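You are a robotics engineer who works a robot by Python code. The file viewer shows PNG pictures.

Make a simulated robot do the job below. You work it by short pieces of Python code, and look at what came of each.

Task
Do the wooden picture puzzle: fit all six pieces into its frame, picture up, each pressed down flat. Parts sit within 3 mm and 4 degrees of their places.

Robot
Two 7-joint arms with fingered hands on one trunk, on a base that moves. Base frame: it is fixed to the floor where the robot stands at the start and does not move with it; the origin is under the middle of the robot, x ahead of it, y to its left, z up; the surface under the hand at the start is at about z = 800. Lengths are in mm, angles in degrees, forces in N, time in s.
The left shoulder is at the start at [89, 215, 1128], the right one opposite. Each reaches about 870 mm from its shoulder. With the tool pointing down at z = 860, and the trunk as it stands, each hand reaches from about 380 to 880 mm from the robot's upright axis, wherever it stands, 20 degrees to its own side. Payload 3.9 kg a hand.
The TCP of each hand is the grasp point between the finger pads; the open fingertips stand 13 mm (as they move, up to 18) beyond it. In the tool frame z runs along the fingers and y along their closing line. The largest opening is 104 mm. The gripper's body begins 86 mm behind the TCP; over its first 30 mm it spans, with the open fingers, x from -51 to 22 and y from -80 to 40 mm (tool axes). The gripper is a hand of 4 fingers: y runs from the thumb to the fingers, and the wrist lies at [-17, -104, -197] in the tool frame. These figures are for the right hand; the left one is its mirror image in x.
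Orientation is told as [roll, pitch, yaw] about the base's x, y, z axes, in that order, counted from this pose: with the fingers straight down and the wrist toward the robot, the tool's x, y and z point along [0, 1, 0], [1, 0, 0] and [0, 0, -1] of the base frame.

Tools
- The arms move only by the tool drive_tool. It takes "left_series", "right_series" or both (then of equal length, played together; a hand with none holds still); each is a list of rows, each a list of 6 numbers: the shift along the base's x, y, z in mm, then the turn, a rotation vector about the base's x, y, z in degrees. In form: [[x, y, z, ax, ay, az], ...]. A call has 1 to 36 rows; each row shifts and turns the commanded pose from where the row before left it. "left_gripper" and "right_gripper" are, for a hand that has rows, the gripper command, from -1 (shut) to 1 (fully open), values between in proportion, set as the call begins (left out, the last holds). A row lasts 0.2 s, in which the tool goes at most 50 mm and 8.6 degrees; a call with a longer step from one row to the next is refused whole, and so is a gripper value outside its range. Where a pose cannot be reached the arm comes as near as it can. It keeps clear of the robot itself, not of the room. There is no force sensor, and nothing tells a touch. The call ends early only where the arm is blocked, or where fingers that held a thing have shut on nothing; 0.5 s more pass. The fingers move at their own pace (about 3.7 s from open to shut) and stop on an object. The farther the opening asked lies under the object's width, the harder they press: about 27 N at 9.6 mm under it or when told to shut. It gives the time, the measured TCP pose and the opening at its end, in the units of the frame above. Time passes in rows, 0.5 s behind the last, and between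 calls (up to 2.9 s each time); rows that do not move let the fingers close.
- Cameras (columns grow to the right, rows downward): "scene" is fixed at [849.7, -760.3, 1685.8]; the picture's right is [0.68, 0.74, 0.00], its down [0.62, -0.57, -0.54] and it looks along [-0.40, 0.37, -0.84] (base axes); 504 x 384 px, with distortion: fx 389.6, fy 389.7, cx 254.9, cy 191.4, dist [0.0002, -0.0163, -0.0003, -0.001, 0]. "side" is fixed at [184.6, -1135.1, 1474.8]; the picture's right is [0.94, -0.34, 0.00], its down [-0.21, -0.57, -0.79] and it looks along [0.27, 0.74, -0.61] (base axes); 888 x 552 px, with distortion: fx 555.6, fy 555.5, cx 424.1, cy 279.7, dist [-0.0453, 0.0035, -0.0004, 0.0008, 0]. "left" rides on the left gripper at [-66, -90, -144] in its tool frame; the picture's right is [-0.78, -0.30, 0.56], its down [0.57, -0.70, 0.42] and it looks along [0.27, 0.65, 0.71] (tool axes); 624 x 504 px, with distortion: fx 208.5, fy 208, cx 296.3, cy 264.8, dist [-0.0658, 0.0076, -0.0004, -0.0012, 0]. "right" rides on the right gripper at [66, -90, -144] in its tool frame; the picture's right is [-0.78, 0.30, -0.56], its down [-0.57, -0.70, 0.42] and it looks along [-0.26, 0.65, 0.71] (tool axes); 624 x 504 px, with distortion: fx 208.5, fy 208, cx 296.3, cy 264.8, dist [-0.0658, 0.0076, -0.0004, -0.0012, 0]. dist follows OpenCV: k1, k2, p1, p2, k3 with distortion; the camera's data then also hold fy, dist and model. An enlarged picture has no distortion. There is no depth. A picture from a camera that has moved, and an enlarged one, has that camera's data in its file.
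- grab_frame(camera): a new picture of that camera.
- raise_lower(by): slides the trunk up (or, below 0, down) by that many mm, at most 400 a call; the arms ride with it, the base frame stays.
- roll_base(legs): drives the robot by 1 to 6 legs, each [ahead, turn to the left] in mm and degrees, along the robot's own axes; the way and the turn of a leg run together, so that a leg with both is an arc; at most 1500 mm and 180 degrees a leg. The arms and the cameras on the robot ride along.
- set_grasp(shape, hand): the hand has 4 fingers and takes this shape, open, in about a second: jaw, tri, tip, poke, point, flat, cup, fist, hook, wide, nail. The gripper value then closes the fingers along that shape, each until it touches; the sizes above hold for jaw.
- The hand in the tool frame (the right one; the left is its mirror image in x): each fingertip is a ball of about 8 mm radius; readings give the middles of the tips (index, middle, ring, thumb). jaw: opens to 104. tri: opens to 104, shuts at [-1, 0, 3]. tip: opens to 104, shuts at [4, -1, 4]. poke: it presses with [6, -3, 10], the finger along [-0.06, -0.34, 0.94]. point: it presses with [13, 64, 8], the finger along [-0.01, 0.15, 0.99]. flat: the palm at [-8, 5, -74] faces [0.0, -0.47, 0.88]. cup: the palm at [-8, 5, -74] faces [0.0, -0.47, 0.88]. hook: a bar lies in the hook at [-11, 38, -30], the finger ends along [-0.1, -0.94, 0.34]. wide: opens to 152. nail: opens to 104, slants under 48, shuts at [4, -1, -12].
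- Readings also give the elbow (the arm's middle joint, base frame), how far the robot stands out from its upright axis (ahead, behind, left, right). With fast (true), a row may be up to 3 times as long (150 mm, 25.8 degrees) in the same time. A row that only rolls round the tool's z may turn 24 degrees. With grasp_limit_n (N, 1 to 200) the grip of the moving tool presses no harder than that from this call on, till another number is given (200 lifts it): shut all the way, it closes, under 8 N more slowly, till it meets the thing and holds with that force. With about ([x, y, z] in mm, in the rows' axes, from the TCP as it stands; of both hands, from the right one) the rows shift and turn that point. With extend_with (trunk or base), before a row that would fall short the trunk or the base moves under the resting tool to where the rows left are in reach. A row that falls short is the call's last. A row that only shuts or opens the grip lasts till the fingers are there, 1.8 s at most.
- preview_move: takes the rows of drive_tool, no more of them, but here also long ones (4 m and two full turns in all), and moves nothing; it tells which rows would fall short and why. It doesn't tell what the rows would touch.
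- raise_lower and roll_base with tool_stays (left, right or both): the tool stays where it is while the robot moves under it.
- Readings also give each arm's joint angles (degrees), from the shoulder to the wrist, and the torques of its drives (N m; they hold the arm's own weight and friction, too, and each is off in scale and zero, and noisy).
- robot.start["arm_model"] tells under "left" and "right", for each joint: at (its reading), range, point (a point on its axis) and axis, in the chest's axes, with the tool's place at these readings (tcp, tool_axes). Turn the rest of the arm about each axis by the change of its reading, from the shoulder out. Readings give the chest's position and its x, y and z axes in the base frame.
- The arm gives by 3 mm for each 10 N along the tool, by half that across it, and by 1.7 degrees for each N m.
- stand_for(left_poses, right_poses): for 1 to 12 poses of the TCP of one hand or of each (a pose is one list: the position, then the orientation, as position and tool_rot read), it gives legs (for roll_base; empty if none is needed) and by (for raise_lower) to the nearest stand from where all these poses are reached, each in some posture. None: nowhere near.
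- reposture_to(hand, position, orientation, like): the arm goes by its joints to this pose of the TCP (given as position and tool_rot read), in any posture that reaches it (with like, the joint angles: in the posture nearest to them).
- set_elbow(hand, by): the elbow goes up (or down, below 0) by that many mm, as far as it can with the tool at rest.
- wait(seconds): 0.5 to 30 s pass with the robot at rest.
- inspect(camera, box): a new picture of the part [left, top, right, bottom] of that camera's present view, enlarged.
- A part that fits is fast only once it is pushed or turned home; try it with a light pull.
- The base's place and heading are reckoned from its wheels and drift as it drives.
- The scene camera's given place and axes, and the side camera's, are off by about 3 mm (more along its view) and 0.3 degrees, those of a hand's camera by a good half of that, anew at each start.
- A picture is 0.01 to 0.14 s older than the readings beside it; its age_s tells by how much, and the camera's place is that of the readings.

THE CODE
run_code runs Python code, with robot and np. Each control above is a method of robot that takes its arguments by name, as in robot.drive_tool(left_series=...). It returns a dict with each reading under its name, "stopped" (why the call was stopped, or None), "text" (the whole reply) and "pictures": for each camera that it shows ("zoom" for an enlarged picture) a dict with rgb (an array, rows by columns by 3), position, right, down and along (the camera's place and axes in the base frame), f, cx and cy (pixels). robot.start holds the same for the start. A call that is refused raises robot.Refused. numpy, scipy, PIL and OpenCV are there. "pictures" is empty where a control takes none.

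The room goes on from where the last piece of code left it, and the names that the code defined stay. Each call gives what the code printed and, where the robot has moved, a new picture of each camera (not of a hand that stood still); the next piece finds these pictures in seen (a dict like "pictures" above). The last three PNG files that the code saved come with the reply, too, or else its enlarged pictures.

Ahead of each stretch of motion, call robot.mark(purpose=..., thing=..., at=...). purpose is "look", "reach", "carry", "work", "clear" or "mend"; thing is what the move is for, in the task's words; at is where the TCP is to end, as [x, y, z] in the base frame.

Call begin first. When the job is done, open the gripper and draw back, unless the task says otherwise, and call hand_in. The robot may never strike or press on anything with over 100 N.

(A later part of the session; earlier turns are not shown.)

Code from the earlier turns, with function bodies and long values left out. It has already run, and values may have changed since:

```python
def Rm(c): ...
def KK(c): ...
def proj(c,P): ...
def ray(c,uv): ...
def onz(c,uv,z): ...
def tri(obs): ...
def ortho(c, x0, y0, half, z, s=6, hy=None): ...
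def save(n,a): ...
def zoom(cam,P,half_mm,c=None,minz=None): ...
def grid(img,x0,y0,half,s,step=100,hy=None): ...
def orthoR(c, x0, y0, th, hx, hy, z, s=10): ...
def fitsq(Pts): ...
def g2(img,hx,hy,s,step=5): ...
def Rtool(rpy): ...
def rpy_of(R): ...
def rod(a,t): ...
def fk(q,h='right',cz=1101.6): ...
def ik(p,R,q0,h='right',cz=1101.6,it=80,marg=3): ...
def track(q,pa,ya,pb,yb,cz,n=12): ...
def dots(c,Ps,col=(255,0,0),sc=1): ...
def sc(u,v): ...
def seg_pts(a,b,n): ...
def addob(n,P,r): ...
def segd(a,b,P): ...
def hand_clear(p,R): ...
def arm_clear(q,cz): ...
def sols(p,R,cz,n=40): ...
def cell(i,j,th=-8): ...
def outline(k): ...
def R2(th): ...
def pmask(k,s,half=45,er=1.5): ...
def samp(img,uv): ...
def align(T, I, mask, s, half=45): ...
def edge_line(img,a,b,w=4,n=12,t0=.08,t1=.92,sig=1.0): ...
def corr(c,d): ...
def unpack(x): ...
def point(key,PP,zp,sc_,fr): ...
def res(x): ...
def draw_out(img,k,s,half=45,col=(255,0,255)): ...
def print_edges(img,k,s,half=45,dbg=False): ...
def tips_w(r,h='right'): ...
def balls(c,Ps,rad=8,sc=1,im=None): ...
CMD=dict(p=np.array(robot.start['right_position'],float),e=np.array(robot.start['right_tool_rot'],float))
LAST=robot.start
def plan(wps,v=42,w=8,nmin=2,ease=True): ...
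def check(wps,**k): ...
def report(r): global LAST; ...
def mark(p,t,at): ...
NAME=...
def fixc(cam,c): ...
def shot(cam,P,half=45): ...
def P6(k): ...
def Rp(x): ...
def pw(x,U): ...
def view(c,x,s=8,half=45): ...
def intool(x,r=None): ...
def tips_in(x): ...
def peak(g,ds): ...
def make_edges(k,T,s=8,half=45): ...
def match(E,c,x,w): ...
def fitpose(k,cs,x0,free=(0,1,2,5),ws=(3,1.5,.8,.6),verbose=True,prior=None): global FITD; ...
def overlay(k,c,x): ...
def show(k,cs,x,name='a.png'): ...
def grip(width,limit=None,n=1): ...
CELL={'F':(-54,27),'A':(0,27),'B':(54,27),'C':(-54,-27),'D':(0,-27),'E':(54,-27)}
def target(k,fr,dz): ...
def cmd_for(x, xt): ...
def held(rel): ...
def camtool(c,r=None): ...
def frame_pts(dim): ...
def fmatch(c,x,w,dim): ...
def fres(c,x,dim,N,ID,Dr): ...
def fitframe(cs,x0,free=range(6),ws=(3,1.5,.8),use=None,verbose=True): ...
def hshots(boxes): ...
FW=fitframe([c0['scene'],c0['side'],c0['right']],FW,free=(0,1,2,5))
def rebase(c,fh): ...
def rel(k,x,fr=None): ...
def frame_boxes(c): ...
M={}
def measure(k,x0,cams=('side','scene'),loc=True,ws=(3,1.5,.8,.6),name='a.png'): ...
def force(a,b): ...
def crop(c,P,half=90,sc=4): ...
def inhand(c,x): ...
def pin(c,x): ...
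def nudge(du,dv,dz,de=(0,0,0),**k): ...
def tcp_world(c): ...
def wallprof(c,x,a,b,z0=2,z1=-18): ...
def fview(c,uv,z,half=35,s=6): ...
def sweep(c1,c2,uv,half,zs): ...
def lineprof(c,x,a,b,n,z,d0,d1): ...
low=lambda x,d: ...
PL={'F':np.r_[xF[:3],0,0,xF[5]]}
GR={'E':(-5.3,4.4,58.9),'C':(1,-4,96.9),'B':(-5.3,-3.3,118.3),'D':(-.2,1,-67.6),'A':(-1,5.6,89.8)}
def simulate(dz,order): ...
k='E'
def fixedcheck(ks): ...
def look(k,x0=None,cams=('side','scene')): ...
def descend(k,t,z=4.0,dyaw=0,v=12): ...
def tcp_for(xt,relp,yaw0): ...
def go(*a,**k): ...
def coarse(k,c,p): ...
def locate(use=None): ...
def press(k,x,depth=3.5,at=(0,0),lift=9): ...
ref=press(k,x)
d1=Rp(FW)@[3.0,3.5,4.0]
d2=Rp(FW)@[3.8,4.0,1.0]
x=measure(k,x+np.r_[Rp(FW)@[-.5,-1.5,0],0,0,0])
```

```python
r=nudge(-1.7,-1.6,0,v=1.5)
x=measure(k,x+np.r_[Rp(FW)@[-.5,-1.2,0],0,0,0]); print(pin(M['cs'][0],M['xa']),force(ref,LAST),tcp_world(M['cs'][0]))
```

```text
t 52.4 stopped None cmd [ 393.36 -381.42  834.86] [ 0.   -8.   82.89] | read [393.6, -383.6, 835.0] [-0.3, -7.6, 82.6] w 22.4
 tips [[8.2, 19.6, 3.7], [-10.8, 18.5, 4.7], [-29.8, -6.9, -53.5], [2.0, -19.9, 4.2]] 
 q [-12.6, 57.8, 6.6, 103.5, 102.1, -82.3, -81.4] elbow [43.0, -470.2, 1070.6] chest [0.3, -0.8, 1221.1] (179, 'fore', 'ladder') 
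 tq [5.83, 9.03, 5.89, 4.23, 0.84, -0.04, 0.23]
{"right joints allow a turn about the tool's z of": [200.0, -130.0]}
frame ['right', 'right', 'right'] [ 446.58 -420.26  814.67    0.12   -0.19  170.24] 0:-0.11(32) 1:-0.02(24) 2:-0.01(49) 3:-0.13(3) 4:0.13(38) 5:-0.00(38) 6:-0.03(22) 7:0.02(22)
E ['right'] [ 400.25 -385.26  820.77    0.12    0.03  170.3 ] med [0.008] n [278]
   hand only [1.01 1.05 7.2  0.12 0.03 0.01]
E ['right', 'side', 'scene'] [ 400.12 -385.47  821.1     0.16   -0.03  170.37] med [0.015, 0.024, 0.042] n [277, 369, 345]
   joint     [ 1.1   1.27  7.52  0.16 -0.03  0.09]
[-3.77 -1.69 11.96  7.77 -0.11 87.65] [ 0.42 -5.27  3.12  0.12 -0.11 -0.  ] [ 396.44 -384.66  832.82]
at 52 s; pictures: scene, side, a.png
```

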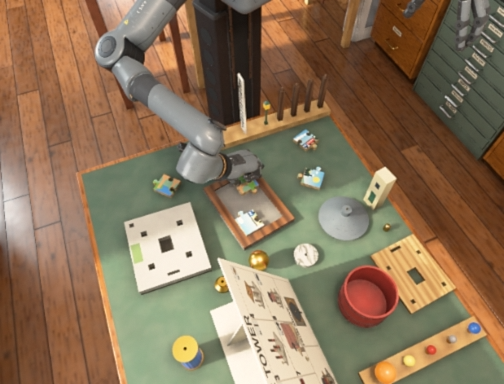

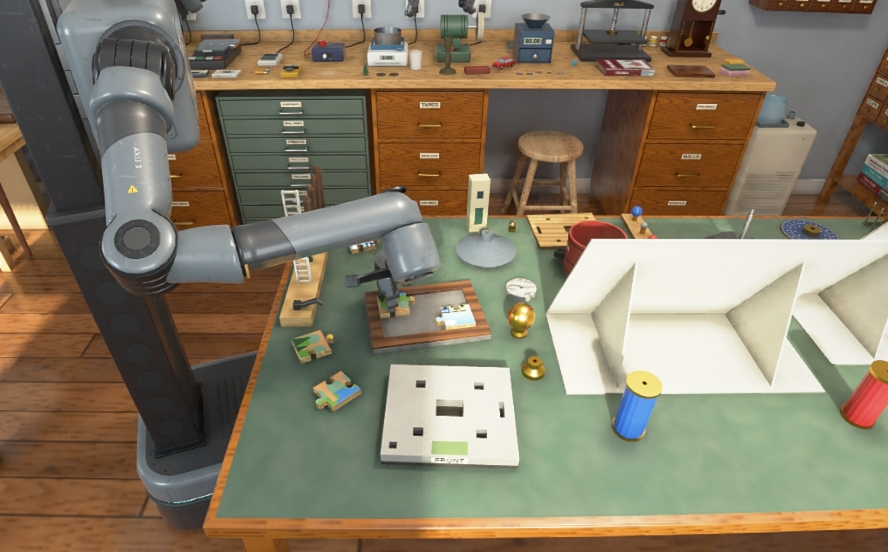

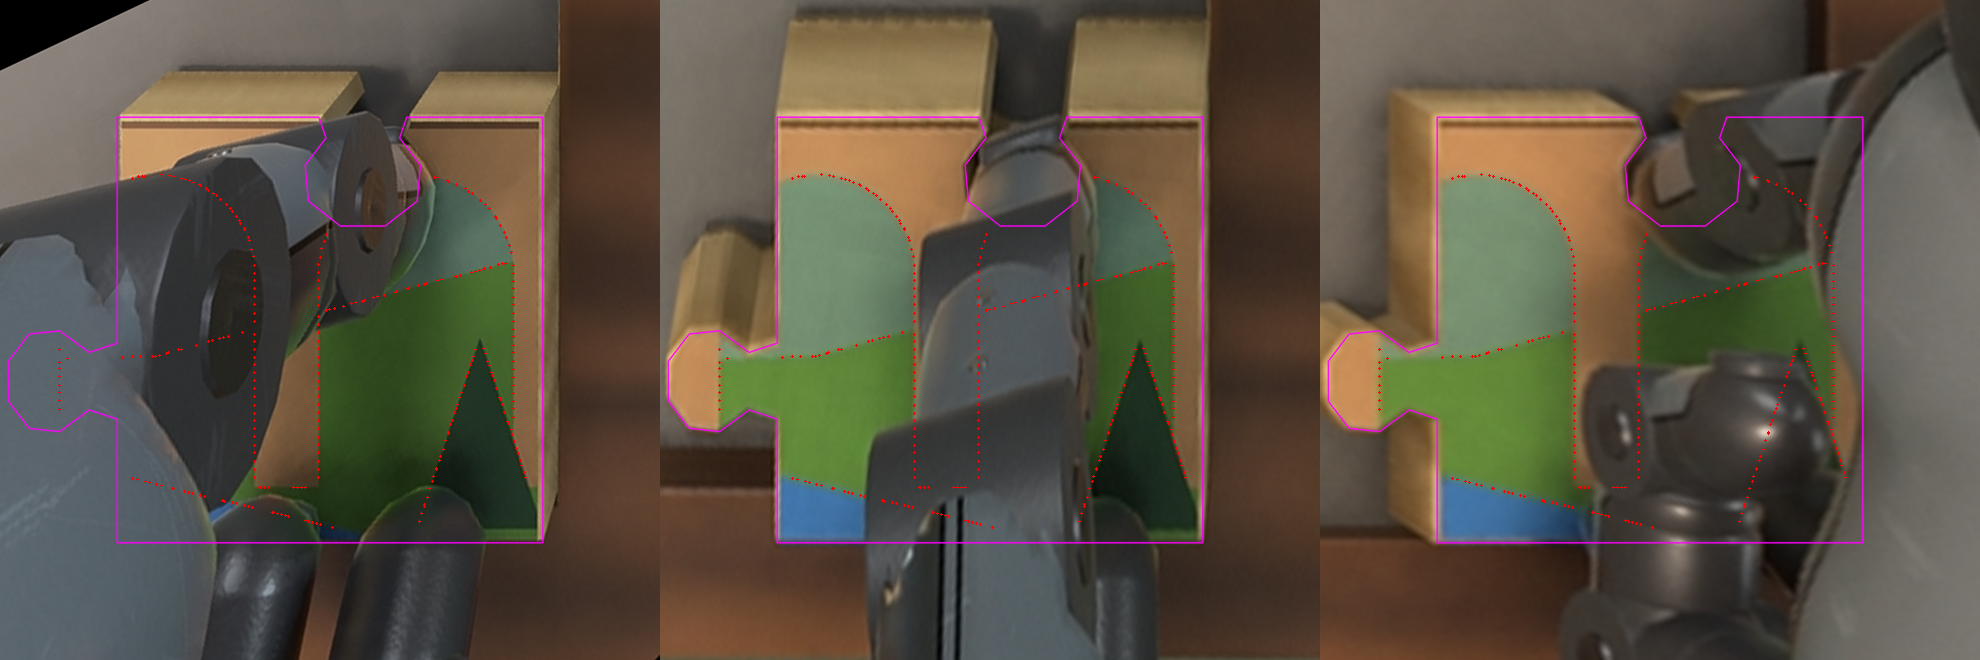

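```python
r=nudge(-1.4,-.9,.6,v=1.5)
x=measure(k,x+np.r_[Rp(FW)@[-.5,-.8,0],0,0,0]); print(pin(M['cs'][0],M['xa']),force(ref,LAST),tcp_world(M['cs'][0]))
```

```text
t 53.3 stopped None cmd [ 394.89 -380.77  835.46] [ 0.   -8.   82.89] | read [395.4, -382.1, 835.4] [0.1, -7.7, 82.6] w 22.0
 tips [[8.2, 19.6, 3.7], [-10.8, 18.5, 4.7], [-29.8, -6.9, -53.5], [0.7, -19.0, 2.6]] 
 q [-12.2, 57.7, 6.4, 103.5, 102.1, -82.3, -80.8] elbow [52.0, -467.7, 1072.7] chest [0.5, 0.8, 1222.2] (178, 'fore', 'ladder') 
 tq [5.94, 10.26, 7.46, 3.8, 0.43, 0.51, 0.07]
{"right joints allow a turn about the tool's z of": [200.0, -130.0]}
frame ['right', 'right', 'right'] [ 447.13 -420.17  815.84    0.22   -0.13  170.33] 0:-0.11(35) 1:0.03(24) 2:-0.00(48) 3:-0.15(3) 4:0.13(36) 5:-0.01(37) 6:-0.06(19) 7:0.01(22)
E ['right'] [ 400.68 -383.32  820.66    0.13    0.13  170.3 ] med [0.008] n [290]
   hand only [ 0.92 -0.94  7.09  0.13  0.13  0.01]
E ['right', 'side', 'scene'] [ 400.5  -383.56  821.11    0.17   -0.02  170.45] med [0.032, 0.041, 0.039] n [286, 348, 306]
   joint     [ 1.05 -0.67  7.54  0.17 -0.02  0.16]
[-3.21 -2.61 13.21  7.89  0.2  87.75] [-1.15 -2.65  2.15 -0.01  0.09  0.07] [ 397.53 -382.1   834.11]
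at 53 s; pictures: scene, side, a.png
```

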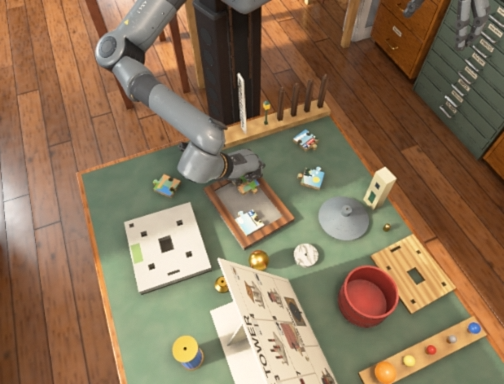

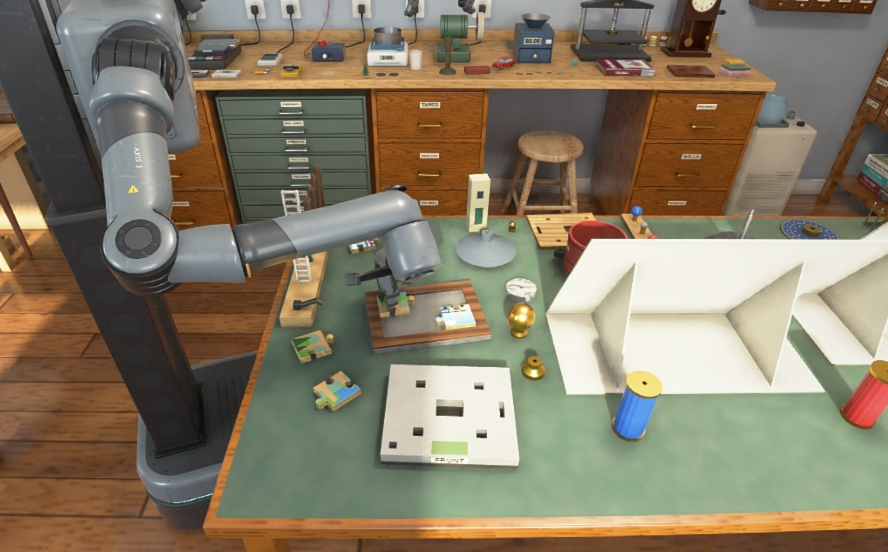

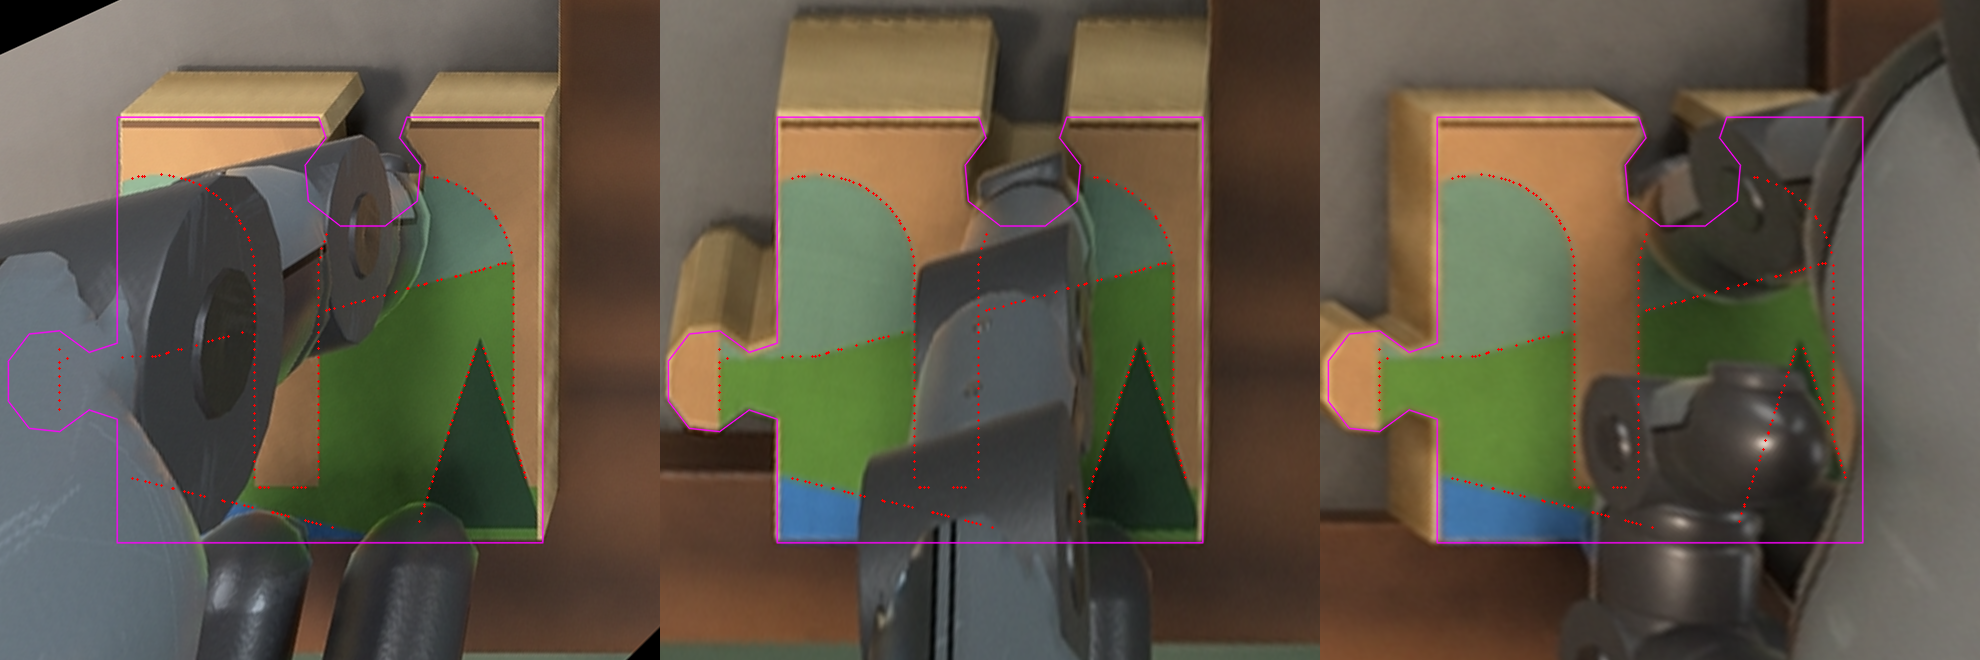

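```python
from scipy.optimize import minimize
OL={k:outline(k) for k in 'ABCDEF'}
def poly(k,e): return OL[k]@R2(e[2]).T+np.array(CELL[k])+e[:2]
def sdist(P,Q):
    A=Q;B=np.roll(Q,-1,0); d=B-A; t=np.clip(((P[:,None]-A)*d).sum(2)/(d*d).sum(1),0,1); ds=np.linalg.norm(P[:,None]-A-t[...,None]*d,axis=2).min(1)
    cr=((A[:,1]>P[:,1:2])!=(B[:,1]>P[:,1:2]))&(P[:,:1]<d[:,0]*(P[:,1:2]-A[:,1])/(d[:,1]+1e-12)+A[:,0]); return np.where(cr.sum(1)%2,-ds,ds)
NB={'A':'FBD','B':'AE','C':'FD','D':'CEA','E':'DB','F':'AC'}
def gaps(k,e,others):
    P=poly(k,np.array(e,float)); g={'fr':min((81.65-np.abs(P[:,0])).min(),(54.55-np.abs(P[:,1])).min())}
    for n in NB[k]:
        if n in others: Q=poly(n,np.array(others[n],float)); g[n]=min(sdist(P,Q).min(),sdist(Q,P).min())
    return g
def bestposes(fixed,ks):
    def ev(y):
        al=dict(fixed); al.update({k:y[3*i:3*i+3] for i,k in enumerate(ks)}); return al,np.array([v for k in ks for v in gaps(k,al[k],al).values()])
    r=minimize(lambda y:np.log(np.exp(-25*ev(y)[1]).sum())/25+.01*(y[2::3]**2).sum(),np.zeros(3*len(ks)),method='SLSQP',options=dict(maxiter=200,eps=1e-3))
    al,g=ev(r.x); print({k:(al[k].round(2).tolist(),round(float(min(gaps(k,al[k],al).values())),2)) for k in ks}); return al
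for E_ in [(1.0,-.8,.1),(.3,-.8,.1),(.3,0,0)]: print(E_); bestposes({'F':(.3,.62,-.15),'E':E_},'CDAB')
```

```text
(1.0, -0.8, 0.1)
{'C': ([0.19, -0.14, -0.09], 0.42), 'D': ([0.62, -0.47, -0.16], 0.36), 'A': ([0.52, 0.05, -0.05], 0.37), 'B': ([0.65, -0.41, -0.0], 0.39)}
(0.3, -0.8, 0.1)
{'C': ([0.13, 0.08, -0.2], 0.55), 'D': ([0.21, -0.38, -0.19], 0.47), 'A': ([0.4, 0.13, -0.19], 0.54), 'B': ([0.36, -0.28, -0.17], 0.57)}
(0.3, 0, 0)
{'C': ([0.14, 0.42, -0.18], 0.75), 'D': ([0.22, 0.17, -0.28], 0.75), 'A': ([0.32, 0.31, -0.0], 0.64), 'B': ([0.32, 0.22, -0.03], 0.71)}
at 53 s; pictures: none, as the robot has not moved
```

```python
r=nudge(-1.6,3.6,-.4,v=2)
x=measure(k,x); print(pin(M['cs'][0],M['xa']),force(ref,LAST),tcp_world(M['cs'][0]))
```

```text
t 54.6 stopped None cmd [ 395.86 -384.59  835.06] [ 0.   -8.   82.89] | read [396.8, -385.3, 834.3] [0.0, -7.8, 82.6] w 22.4
 tips [[8.2, 19.6, 3.7], [-10.8, 18.5, 4.7], [-29.8, -6.9, -53.5], [-0.2, -19.1, 3.5]] 
 q [-11.7, 57.7, 6.3, 102.5, 102.2, -82.6, -81.5] elbow [54.1, -470.7, 1067.8] chest [0.7, 1.2, 1222.2] (179, 'elbow', 'ladder') 
 tq [6.98, 10.18, 7.63, 3.41, 0.06, 0.35, 0.02]
{"right joints allow a turn about the tool's z of": [200.0, -120.0]}
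frame ['right', 'right', 'right'] [ 446.76 -421.44  815.7     0.13   -0.2   170.3 ] 0:-0.10(52) 1:-0.01(24) 2:-0.01(51) 3:-0.09(2) 4:0.14(34) 5:-0.00(39) 6:-0.01(22) 7:0.04(18)
E ['right'] [ 403.11 -384.38  820.71    0.11    0.12  171.15] med [0.011] n [291]
   hand only [-1.66 -0.3   7.13  0.11  0.12  0.87]
E ['right', 'side', 'scene'] [ 402.96 -384.63  821.1     0.15   -0.04  171.29] med [0.036, 0.044, 0.043] n [291, 322, 309]
   joint     [-1.55 -0.03  7.53  0.15 -0.04  1.01]
[-3.81 -0.05 12.22  7.9   0.05 88.57] [-1.55 -1.39  1.99  0.09 -0.05 -0.07] [ 399.05 -385.47  832.82]
at 55 s; pictures: scene, right, side, a.png
```

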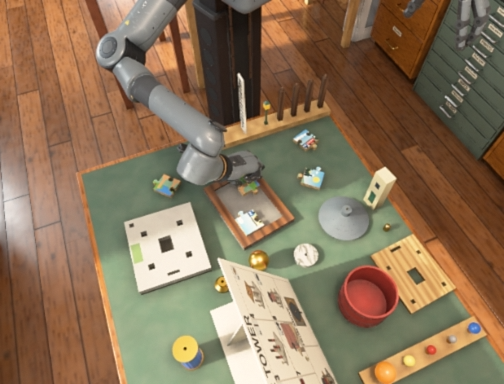

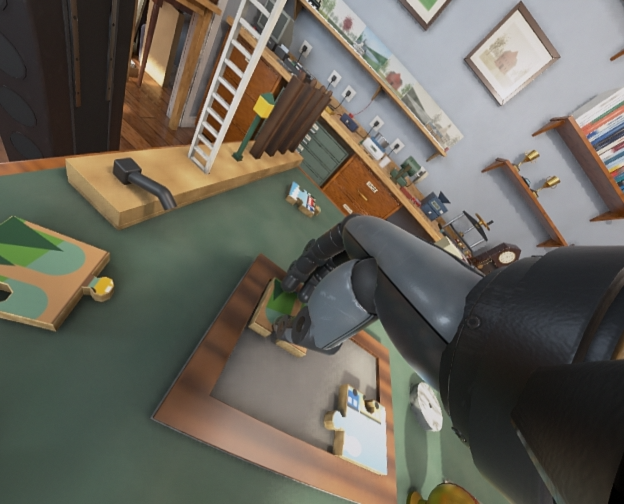

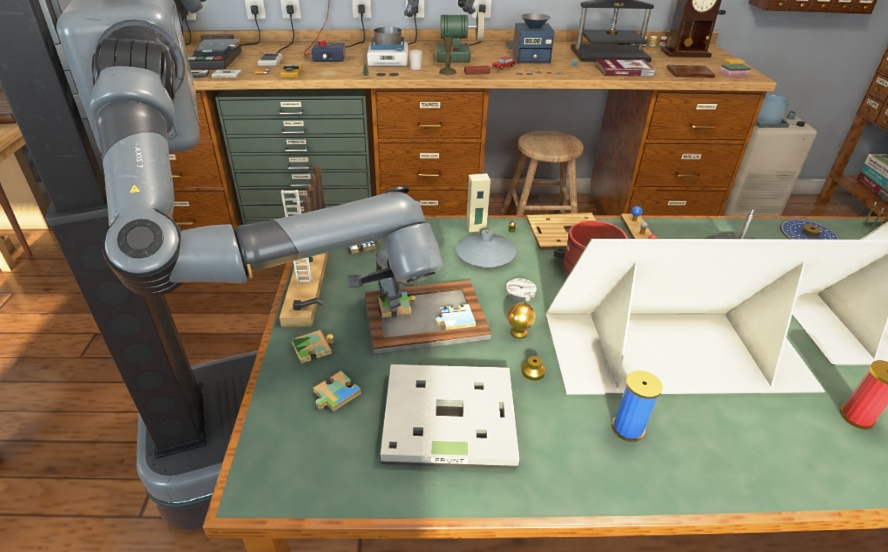

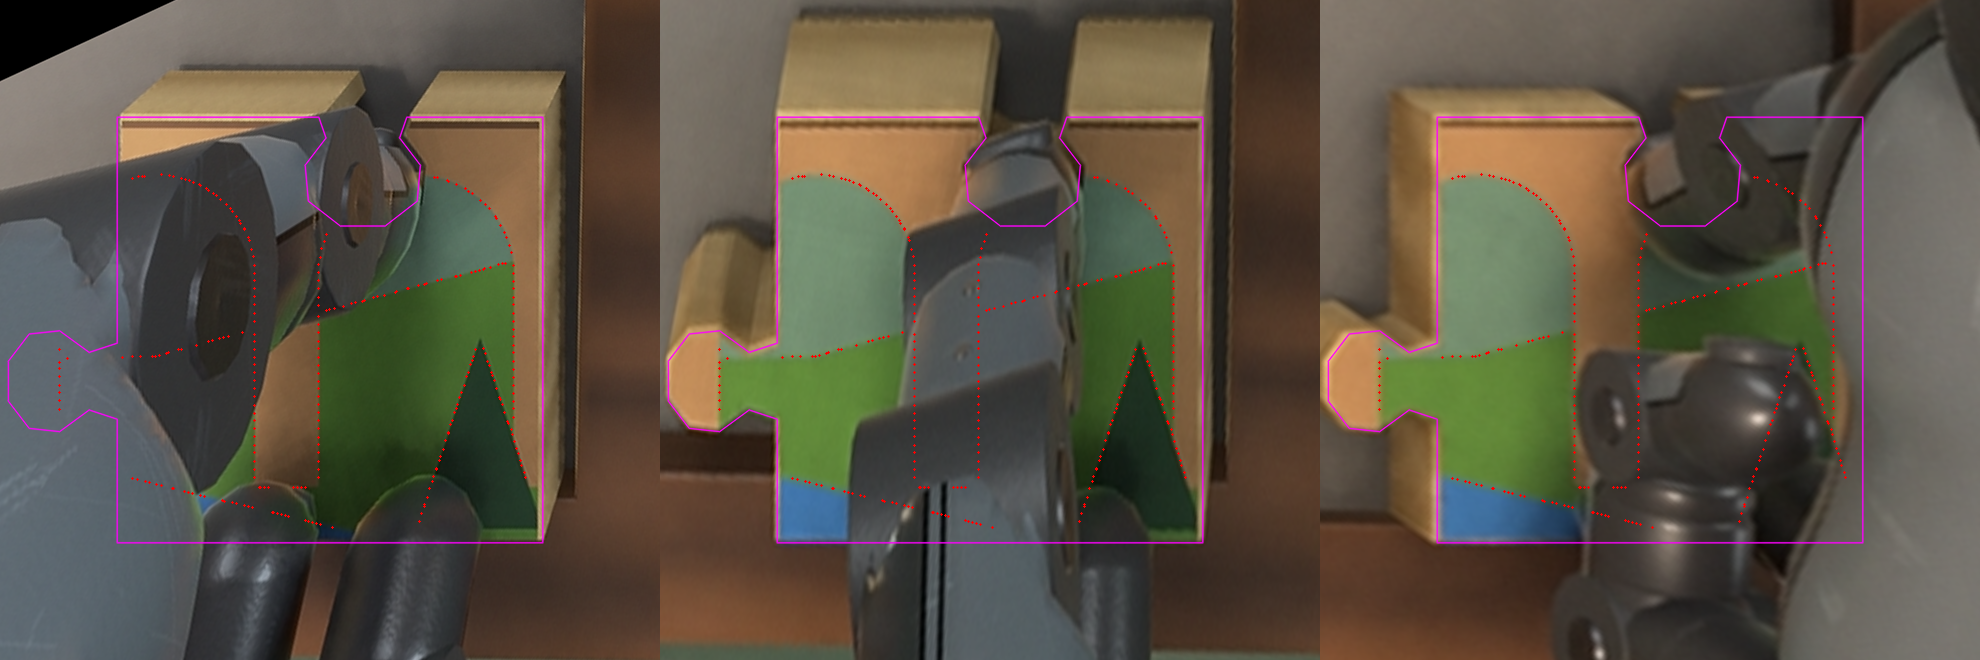

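```python
r=nudge(2.6,0,0,v=1.2)
x=measure(k,x); print(pin(M['cs'][0],M['xa']),force(ref,LAST),tcp_world(M['cs'][0]))
```

```text
t 55.8 stopped None cmd [ 393.3  -384.15  835.06] [ 0.   -8.   82.89] | read [394.7, -385.9, 834.3] [0.0, -7.8, 82.6] w 23.3
 tips [[8.2, 19.6, 3.7], [-10.8, 18.5, 4.7], [-29.8, -6.9, -53.5], [-0.1, -21.1, 2.8]] 
 q [-12.4, 57.7, 6.8, 103.0, 102.3, -82.6, -81.5] elbow [49.4, -468.6, 1067.9] chest [1.0, 1.0, 1222.2] (180, 'elbow', 'ladder') 
 tq [5.95, 11.48, 8.29, 3.68, 0.26, 0.04, 0.15]
{"right joints allow a turn about the tool's z of": [200.0, -120.0]}
frame ['right', 'right', 'right'] [ 446.85 -421.6   816.11    0.11   -0.19  170.3 ] 0:-0.11(53) 1:-0.03(24) 2:-0.01(51) 3:-0.09(2) 4:0.16(36) 5:-0.01(39) 6:-0.02(24) 7:0.04(19)
E ['right'] [ 401.44 -386.38  820.72    0.1     0.08  169.84] med [0.008] n [288]
   hand only [-0.35  1.95  7.15  0.1   0.08 -0.45]
E ['right', 'side', 'scene'] [ 401.36 -386.55  821.08    0.3     0.03  170.  ] med [0.061, 0.101, 0.04] n [285, 336, 334]
   joint     [-0.3   2.13  7.5   0.3   0.03 -0.29]
[-4.88 -1.55 12.64  7.91  0.13 87.25] [ 0.81 -0.67 -1.01  0.03  0.05  0.06] [ 396.49 -385.93  833.42]
at 56 s; pictures: scene, side, a.png
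```

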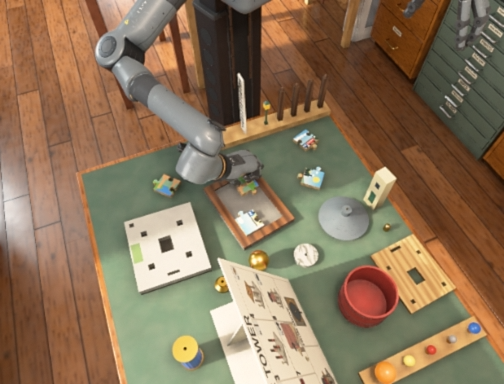

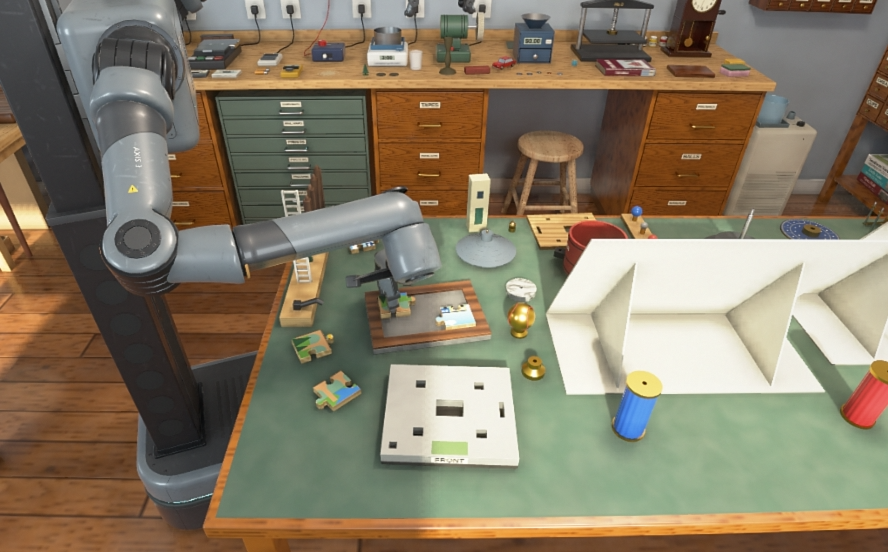

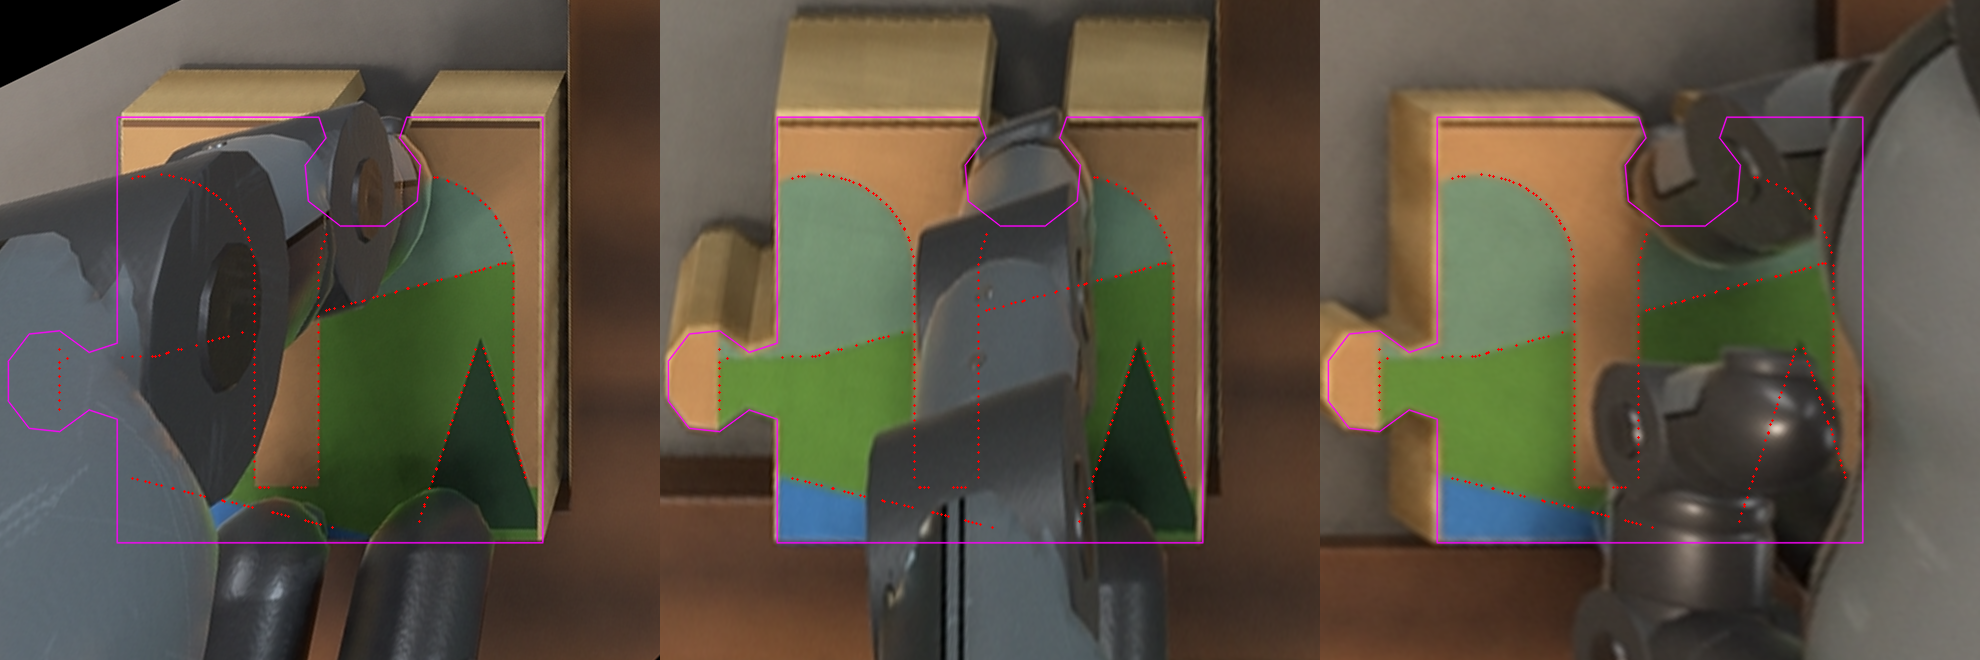

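```python
r=nudge(.2,-1.2,.9,v=1.2)
x=measure(k,x); print(pin(M['cs'][0],M['xa']),force(ref,LAST),tcp_world(M['cs'][0]))
```

```text
t 56.9 stopped None cmd [ 393.3  -382.94  835.96] [ 0.   -8.   82.89] | read [393.9, -383.7, 835.3] [0.0, -7.8, 82.6] w 22.2
 tips [[8.2, 19.6, 3.7], [-10.8, 18.5, 4.7], [-29.8, -6.9, -53.5], [0.3, -19.5, 2.2]] 
 q [-12.6, 57.7, 6.8, 103.4, 102.2, -82.5, -81.3] elbow [47.0, -471.0, 1070.7] chest [0.9, 0.9, 1222.2] (180, 'fore', 'ladder') 
 tq [6.72, 10.43, 7.69, 3.59, 0.35, 0.09, 0.04]
{"right joints allow a turn about the tool's z of": [200.0, -130.0]}
frame ['right', 'right', 'right'] [ 448.08 -419.87  815.82    0.12   -0.23  170.32] 0:-0.17(32) 1:-0.01(24) 2:0.00(49) 3:-0.09(5) 4:0.11(38) 5:0.01(37) 6:-0.04(22) 7:0.01(22)
E ['right'] [ 400.54 -383.93  820.69    0.13    0.03  170.28] med [0.008] n [280]
   hand only [ 0.95 -0.32  7.12  0.13  0.03 -0.  ]
E ['right', 'side', 'scene'] [ 400.35 -384.13  821.17    0.08   -0.05  170.45] med [0.049, 0.031, 0.057] n [264, 349, 329]
   joint     [ 1.1  -0.09  7.6   0.08 -0.05  0.16]
[-4.38 -0.67 12.65  7.94  0.04 87.69] [-0.04 -1.45  0.64 -0.04  0.03 -0.08] [ 395.98 -384.42  833.28]
at 57 s; pictures: scene, side, a.png
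```

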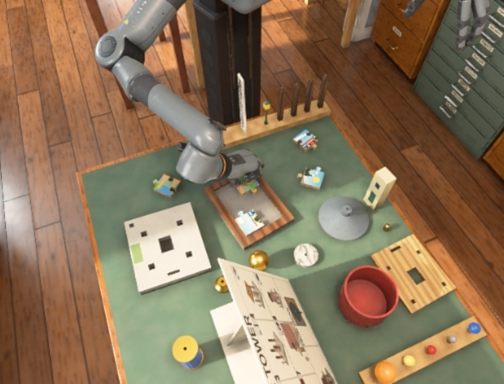

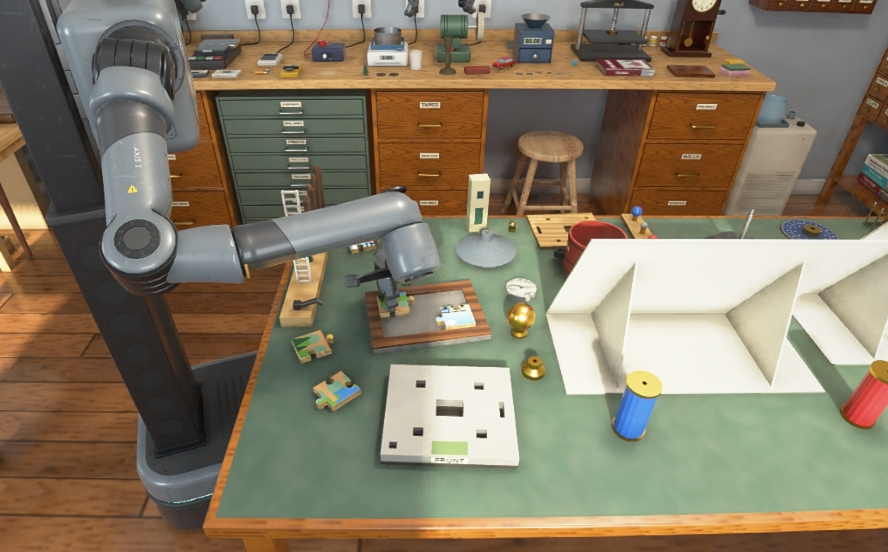

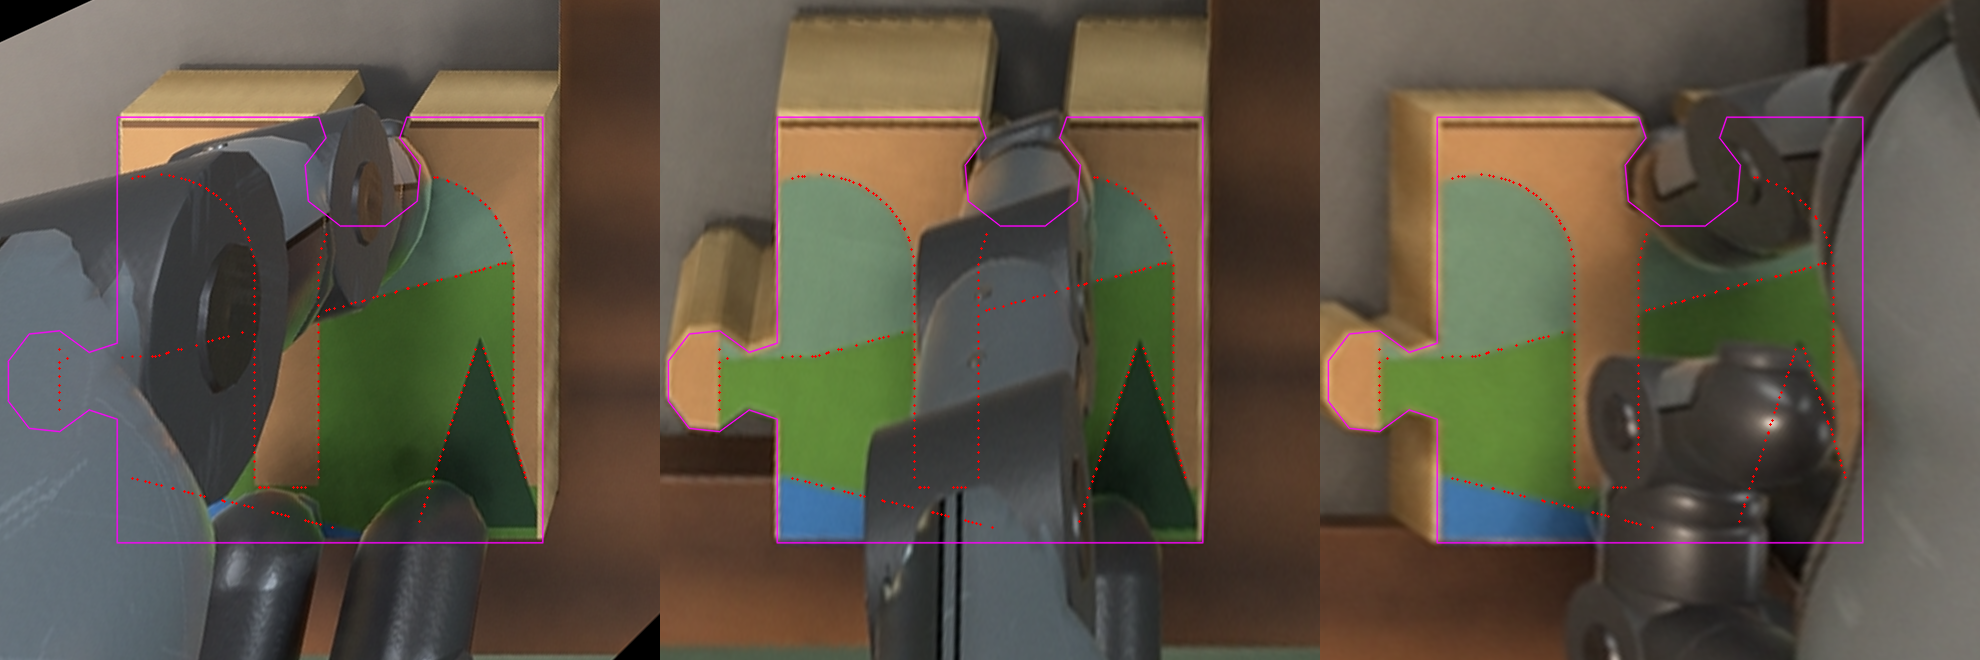

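```python
mark('clear',NAME[k],CMD['p']+[0,0,14])
r=nudge(0,.3,14,de=(0,3,0),v=8)
PL['E']=np.r_[x[:3],0,0,x[5]]
def fixedcheck(ks):
    s1=shot('scene',FW[:3],125); s2=shot('side',FW[:3],95); f=fitframe([s1,s2],FW,free=(0,1,5))
    for k in ks:
        x=fitpose(k,[shot(c,PL[k][:3],50) for c in ('side','scene')],PL[k]); print('   ',k,rel(k,x)); 
        if sum((np.abs(a)<.2).sum() for a in FITD[1])>300: PL[k]=x
fixedcheck('EF')
def cur(): return {k:rel(k,PL[k])[[0,1,5]] for k in PL}
bp=bestposes(cur(),'CDAB')
k='C'; GR['C']=(1.5,-4.0,96.9)
g=np.r_[pw(P6(k),GR[k][:2])[0][:2]+[-3.3,.3],813.5,0,0,GR[k][2]-.1]
W=[[350,-400,862,0,-2,87],g+[18,-2,42,0,0,-1],g+[0,0,24,0,0,0]]; check(W,v=35); print(g)
```

```text
t 58.0 stopped None cmd [ 393.25 -383.23  849.96] [ 0.   -5.   82.89] | read [393.6, -384.4, 849.8] [-0.2, -5.0, 83.0] w 21.8
 tips [[8.2, 19.6, 3.7], [-10.8, 18.5, 4.7], [-29.8, -6.9, -53.5], [0.3, -19.5, 2.2]] 
 q [-13.2, 59.5, 7.6, 106.7, 101.0, -82.4, -78.3] elbow [47.9, -473.1, 1076.2] chest [1.0, 1.0, 1222.2] (178, 'fore', 'ladder') 
 tq [6.81, 11.26, 7.68, 3.33, 0.11, 0.18, 0.13]
{"right joints allow a turn about the tool's z of": [200.0, -130.0]}
frame ['scene', 'side'] [ 450.07 -420.15  813.57    0.      0.    170.28] 0:-0.10(24) 1:0.21(47) 2:-0.01(50) 3:-0.08(38) 4:0.03(38) 5:-0.05(50) 6:0.27(65) 7:0.11(60)
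E ['side', 'scene'] [ 400.49 -383.56  821.14    0.      0.    170.35] med [0.025, 0.034] n [405, 409]
    E [ 1.06 -0.68  7.57  0.    0.    0.07]
F ['side', 'scene'] [ 498.35 -456.48  821.06    0.      0.    170.14] med [0.029, 0.051] n [584, 582]
    F [ 0.3   0.69  7.49  0.    0.   -0.15]
{'C': ([0.21, -0.05, -0.07], 0.43), 'D': ([0.49, -0.47, -0.17], 0.36), 'A': ([0.49, 0.07, -0.18], 0.37), 'B': ([0.64, -0.42, 0.0], 0.4)}
8 rows; hand (16, 'ftip', 'spout') arm (181, 'fore', 'ladder') ik 0.3 q [-44.  58.  25. 120. 100. -88. -99.] elbow [ -72. -459. 1123.]
every row is in reach
right fingertips at the last pose, as now bent (base frame): [[222.0, -412.0, 833.0], [241.0, -410.0, 833.0], [263.0, -433.0, 891.0], [235.0, -450.0, 834.0]]
[ 232.12 -429.68  813.5     0.      0.     96.8 ]
at 58 s; pictures: scene, right, side, 346_zoom.png, 347_zoom.png, 348_zoom.png
```

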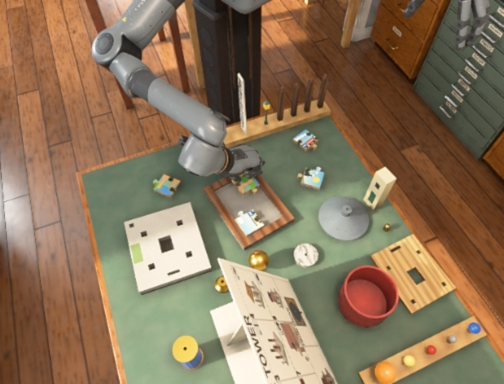

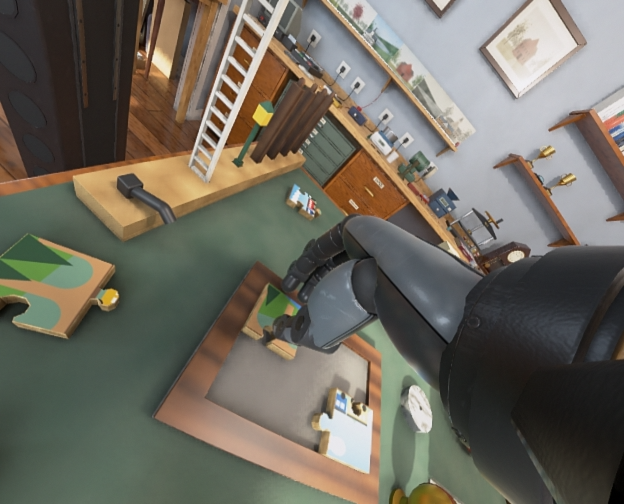

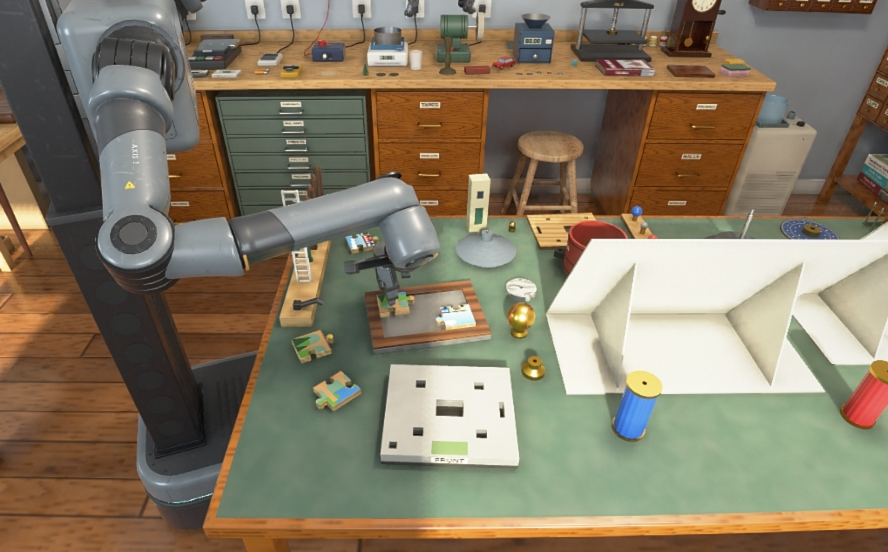

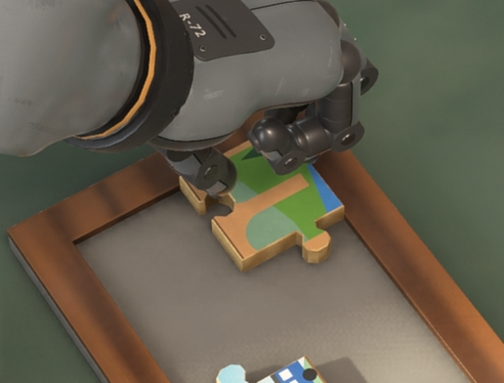

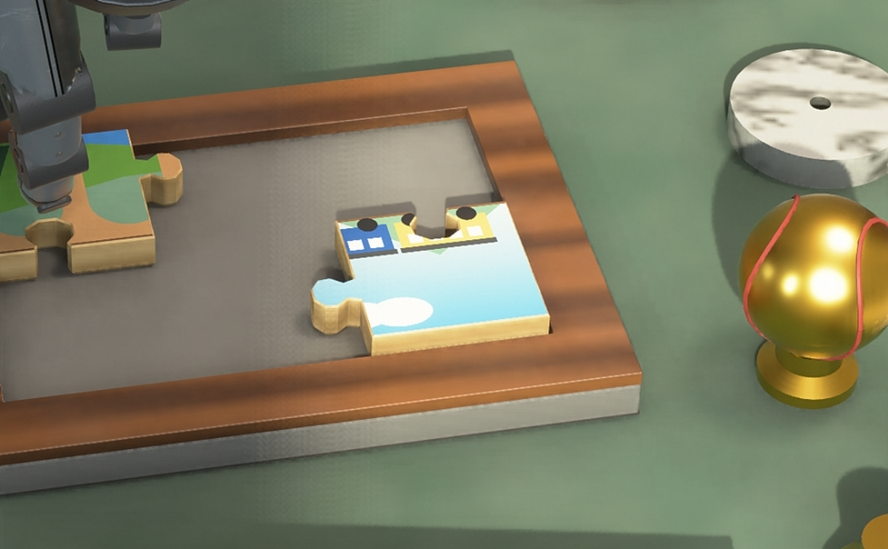

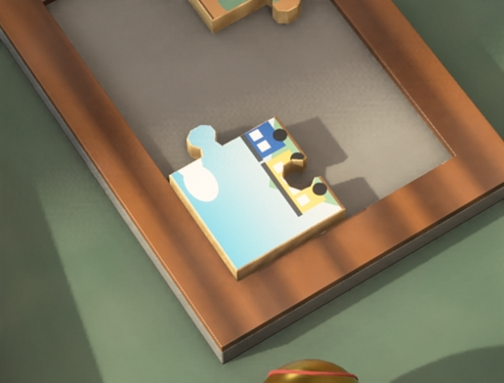

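```python
W=[[345,-412,862,0,-2,87],g+[18,-4,42,0,0,-1],g+[0,0,24,0,0,0]]
mark('reach',NAME[k],g)
r=go(W,width=65,v=32)
t=look(k,P6(k)+[-3,0,1.5,0,0,0])
```

```text
t 60.1 stopped None cmd [ 232.12 -429.68  837.5 ] [ 0.   0.  96.8] | read [231.5, -429.5, 836.1] [-0.3, 0.0, 96.7] w 66.4
 tips [[9.9, 40.7, 3.7], [-11.3, 39.9, 4.1], [-29.8, -6.9, -53.5], [0.4, -41.9, 2.6]] 
 q [-44.4, 57.2, 25.0, 120.3, 99.7, -88.2, -98.9] elbow [-71.6, -459.9, 1120.5] chest [0.9, 1.0, 1221.7] (208, 'fore', 'ladder') 
 tq [1.13, 9.18, 7.73, 2.74, -0.04, -0.06, 0.09]
{"right joints allow a turn about the tool's z of": [140.0, -130.0]}
C ['right'] [ 236.3  -428.11  810.15   -0.16   -0.15  -83.17] med [0.007] n [481]
 piece in tool [  -4.77    1.31   25.96   -0.45    0.07 -179.93]
 tips in piece [[-39.4, -14.8, 22.1], [-38.6, 6.4, 21.9], [43.2, -5.4, 23.4]] tcp [ 1.27 -4.97 25.93]
at 60 s; pictures: scene, right, side
```

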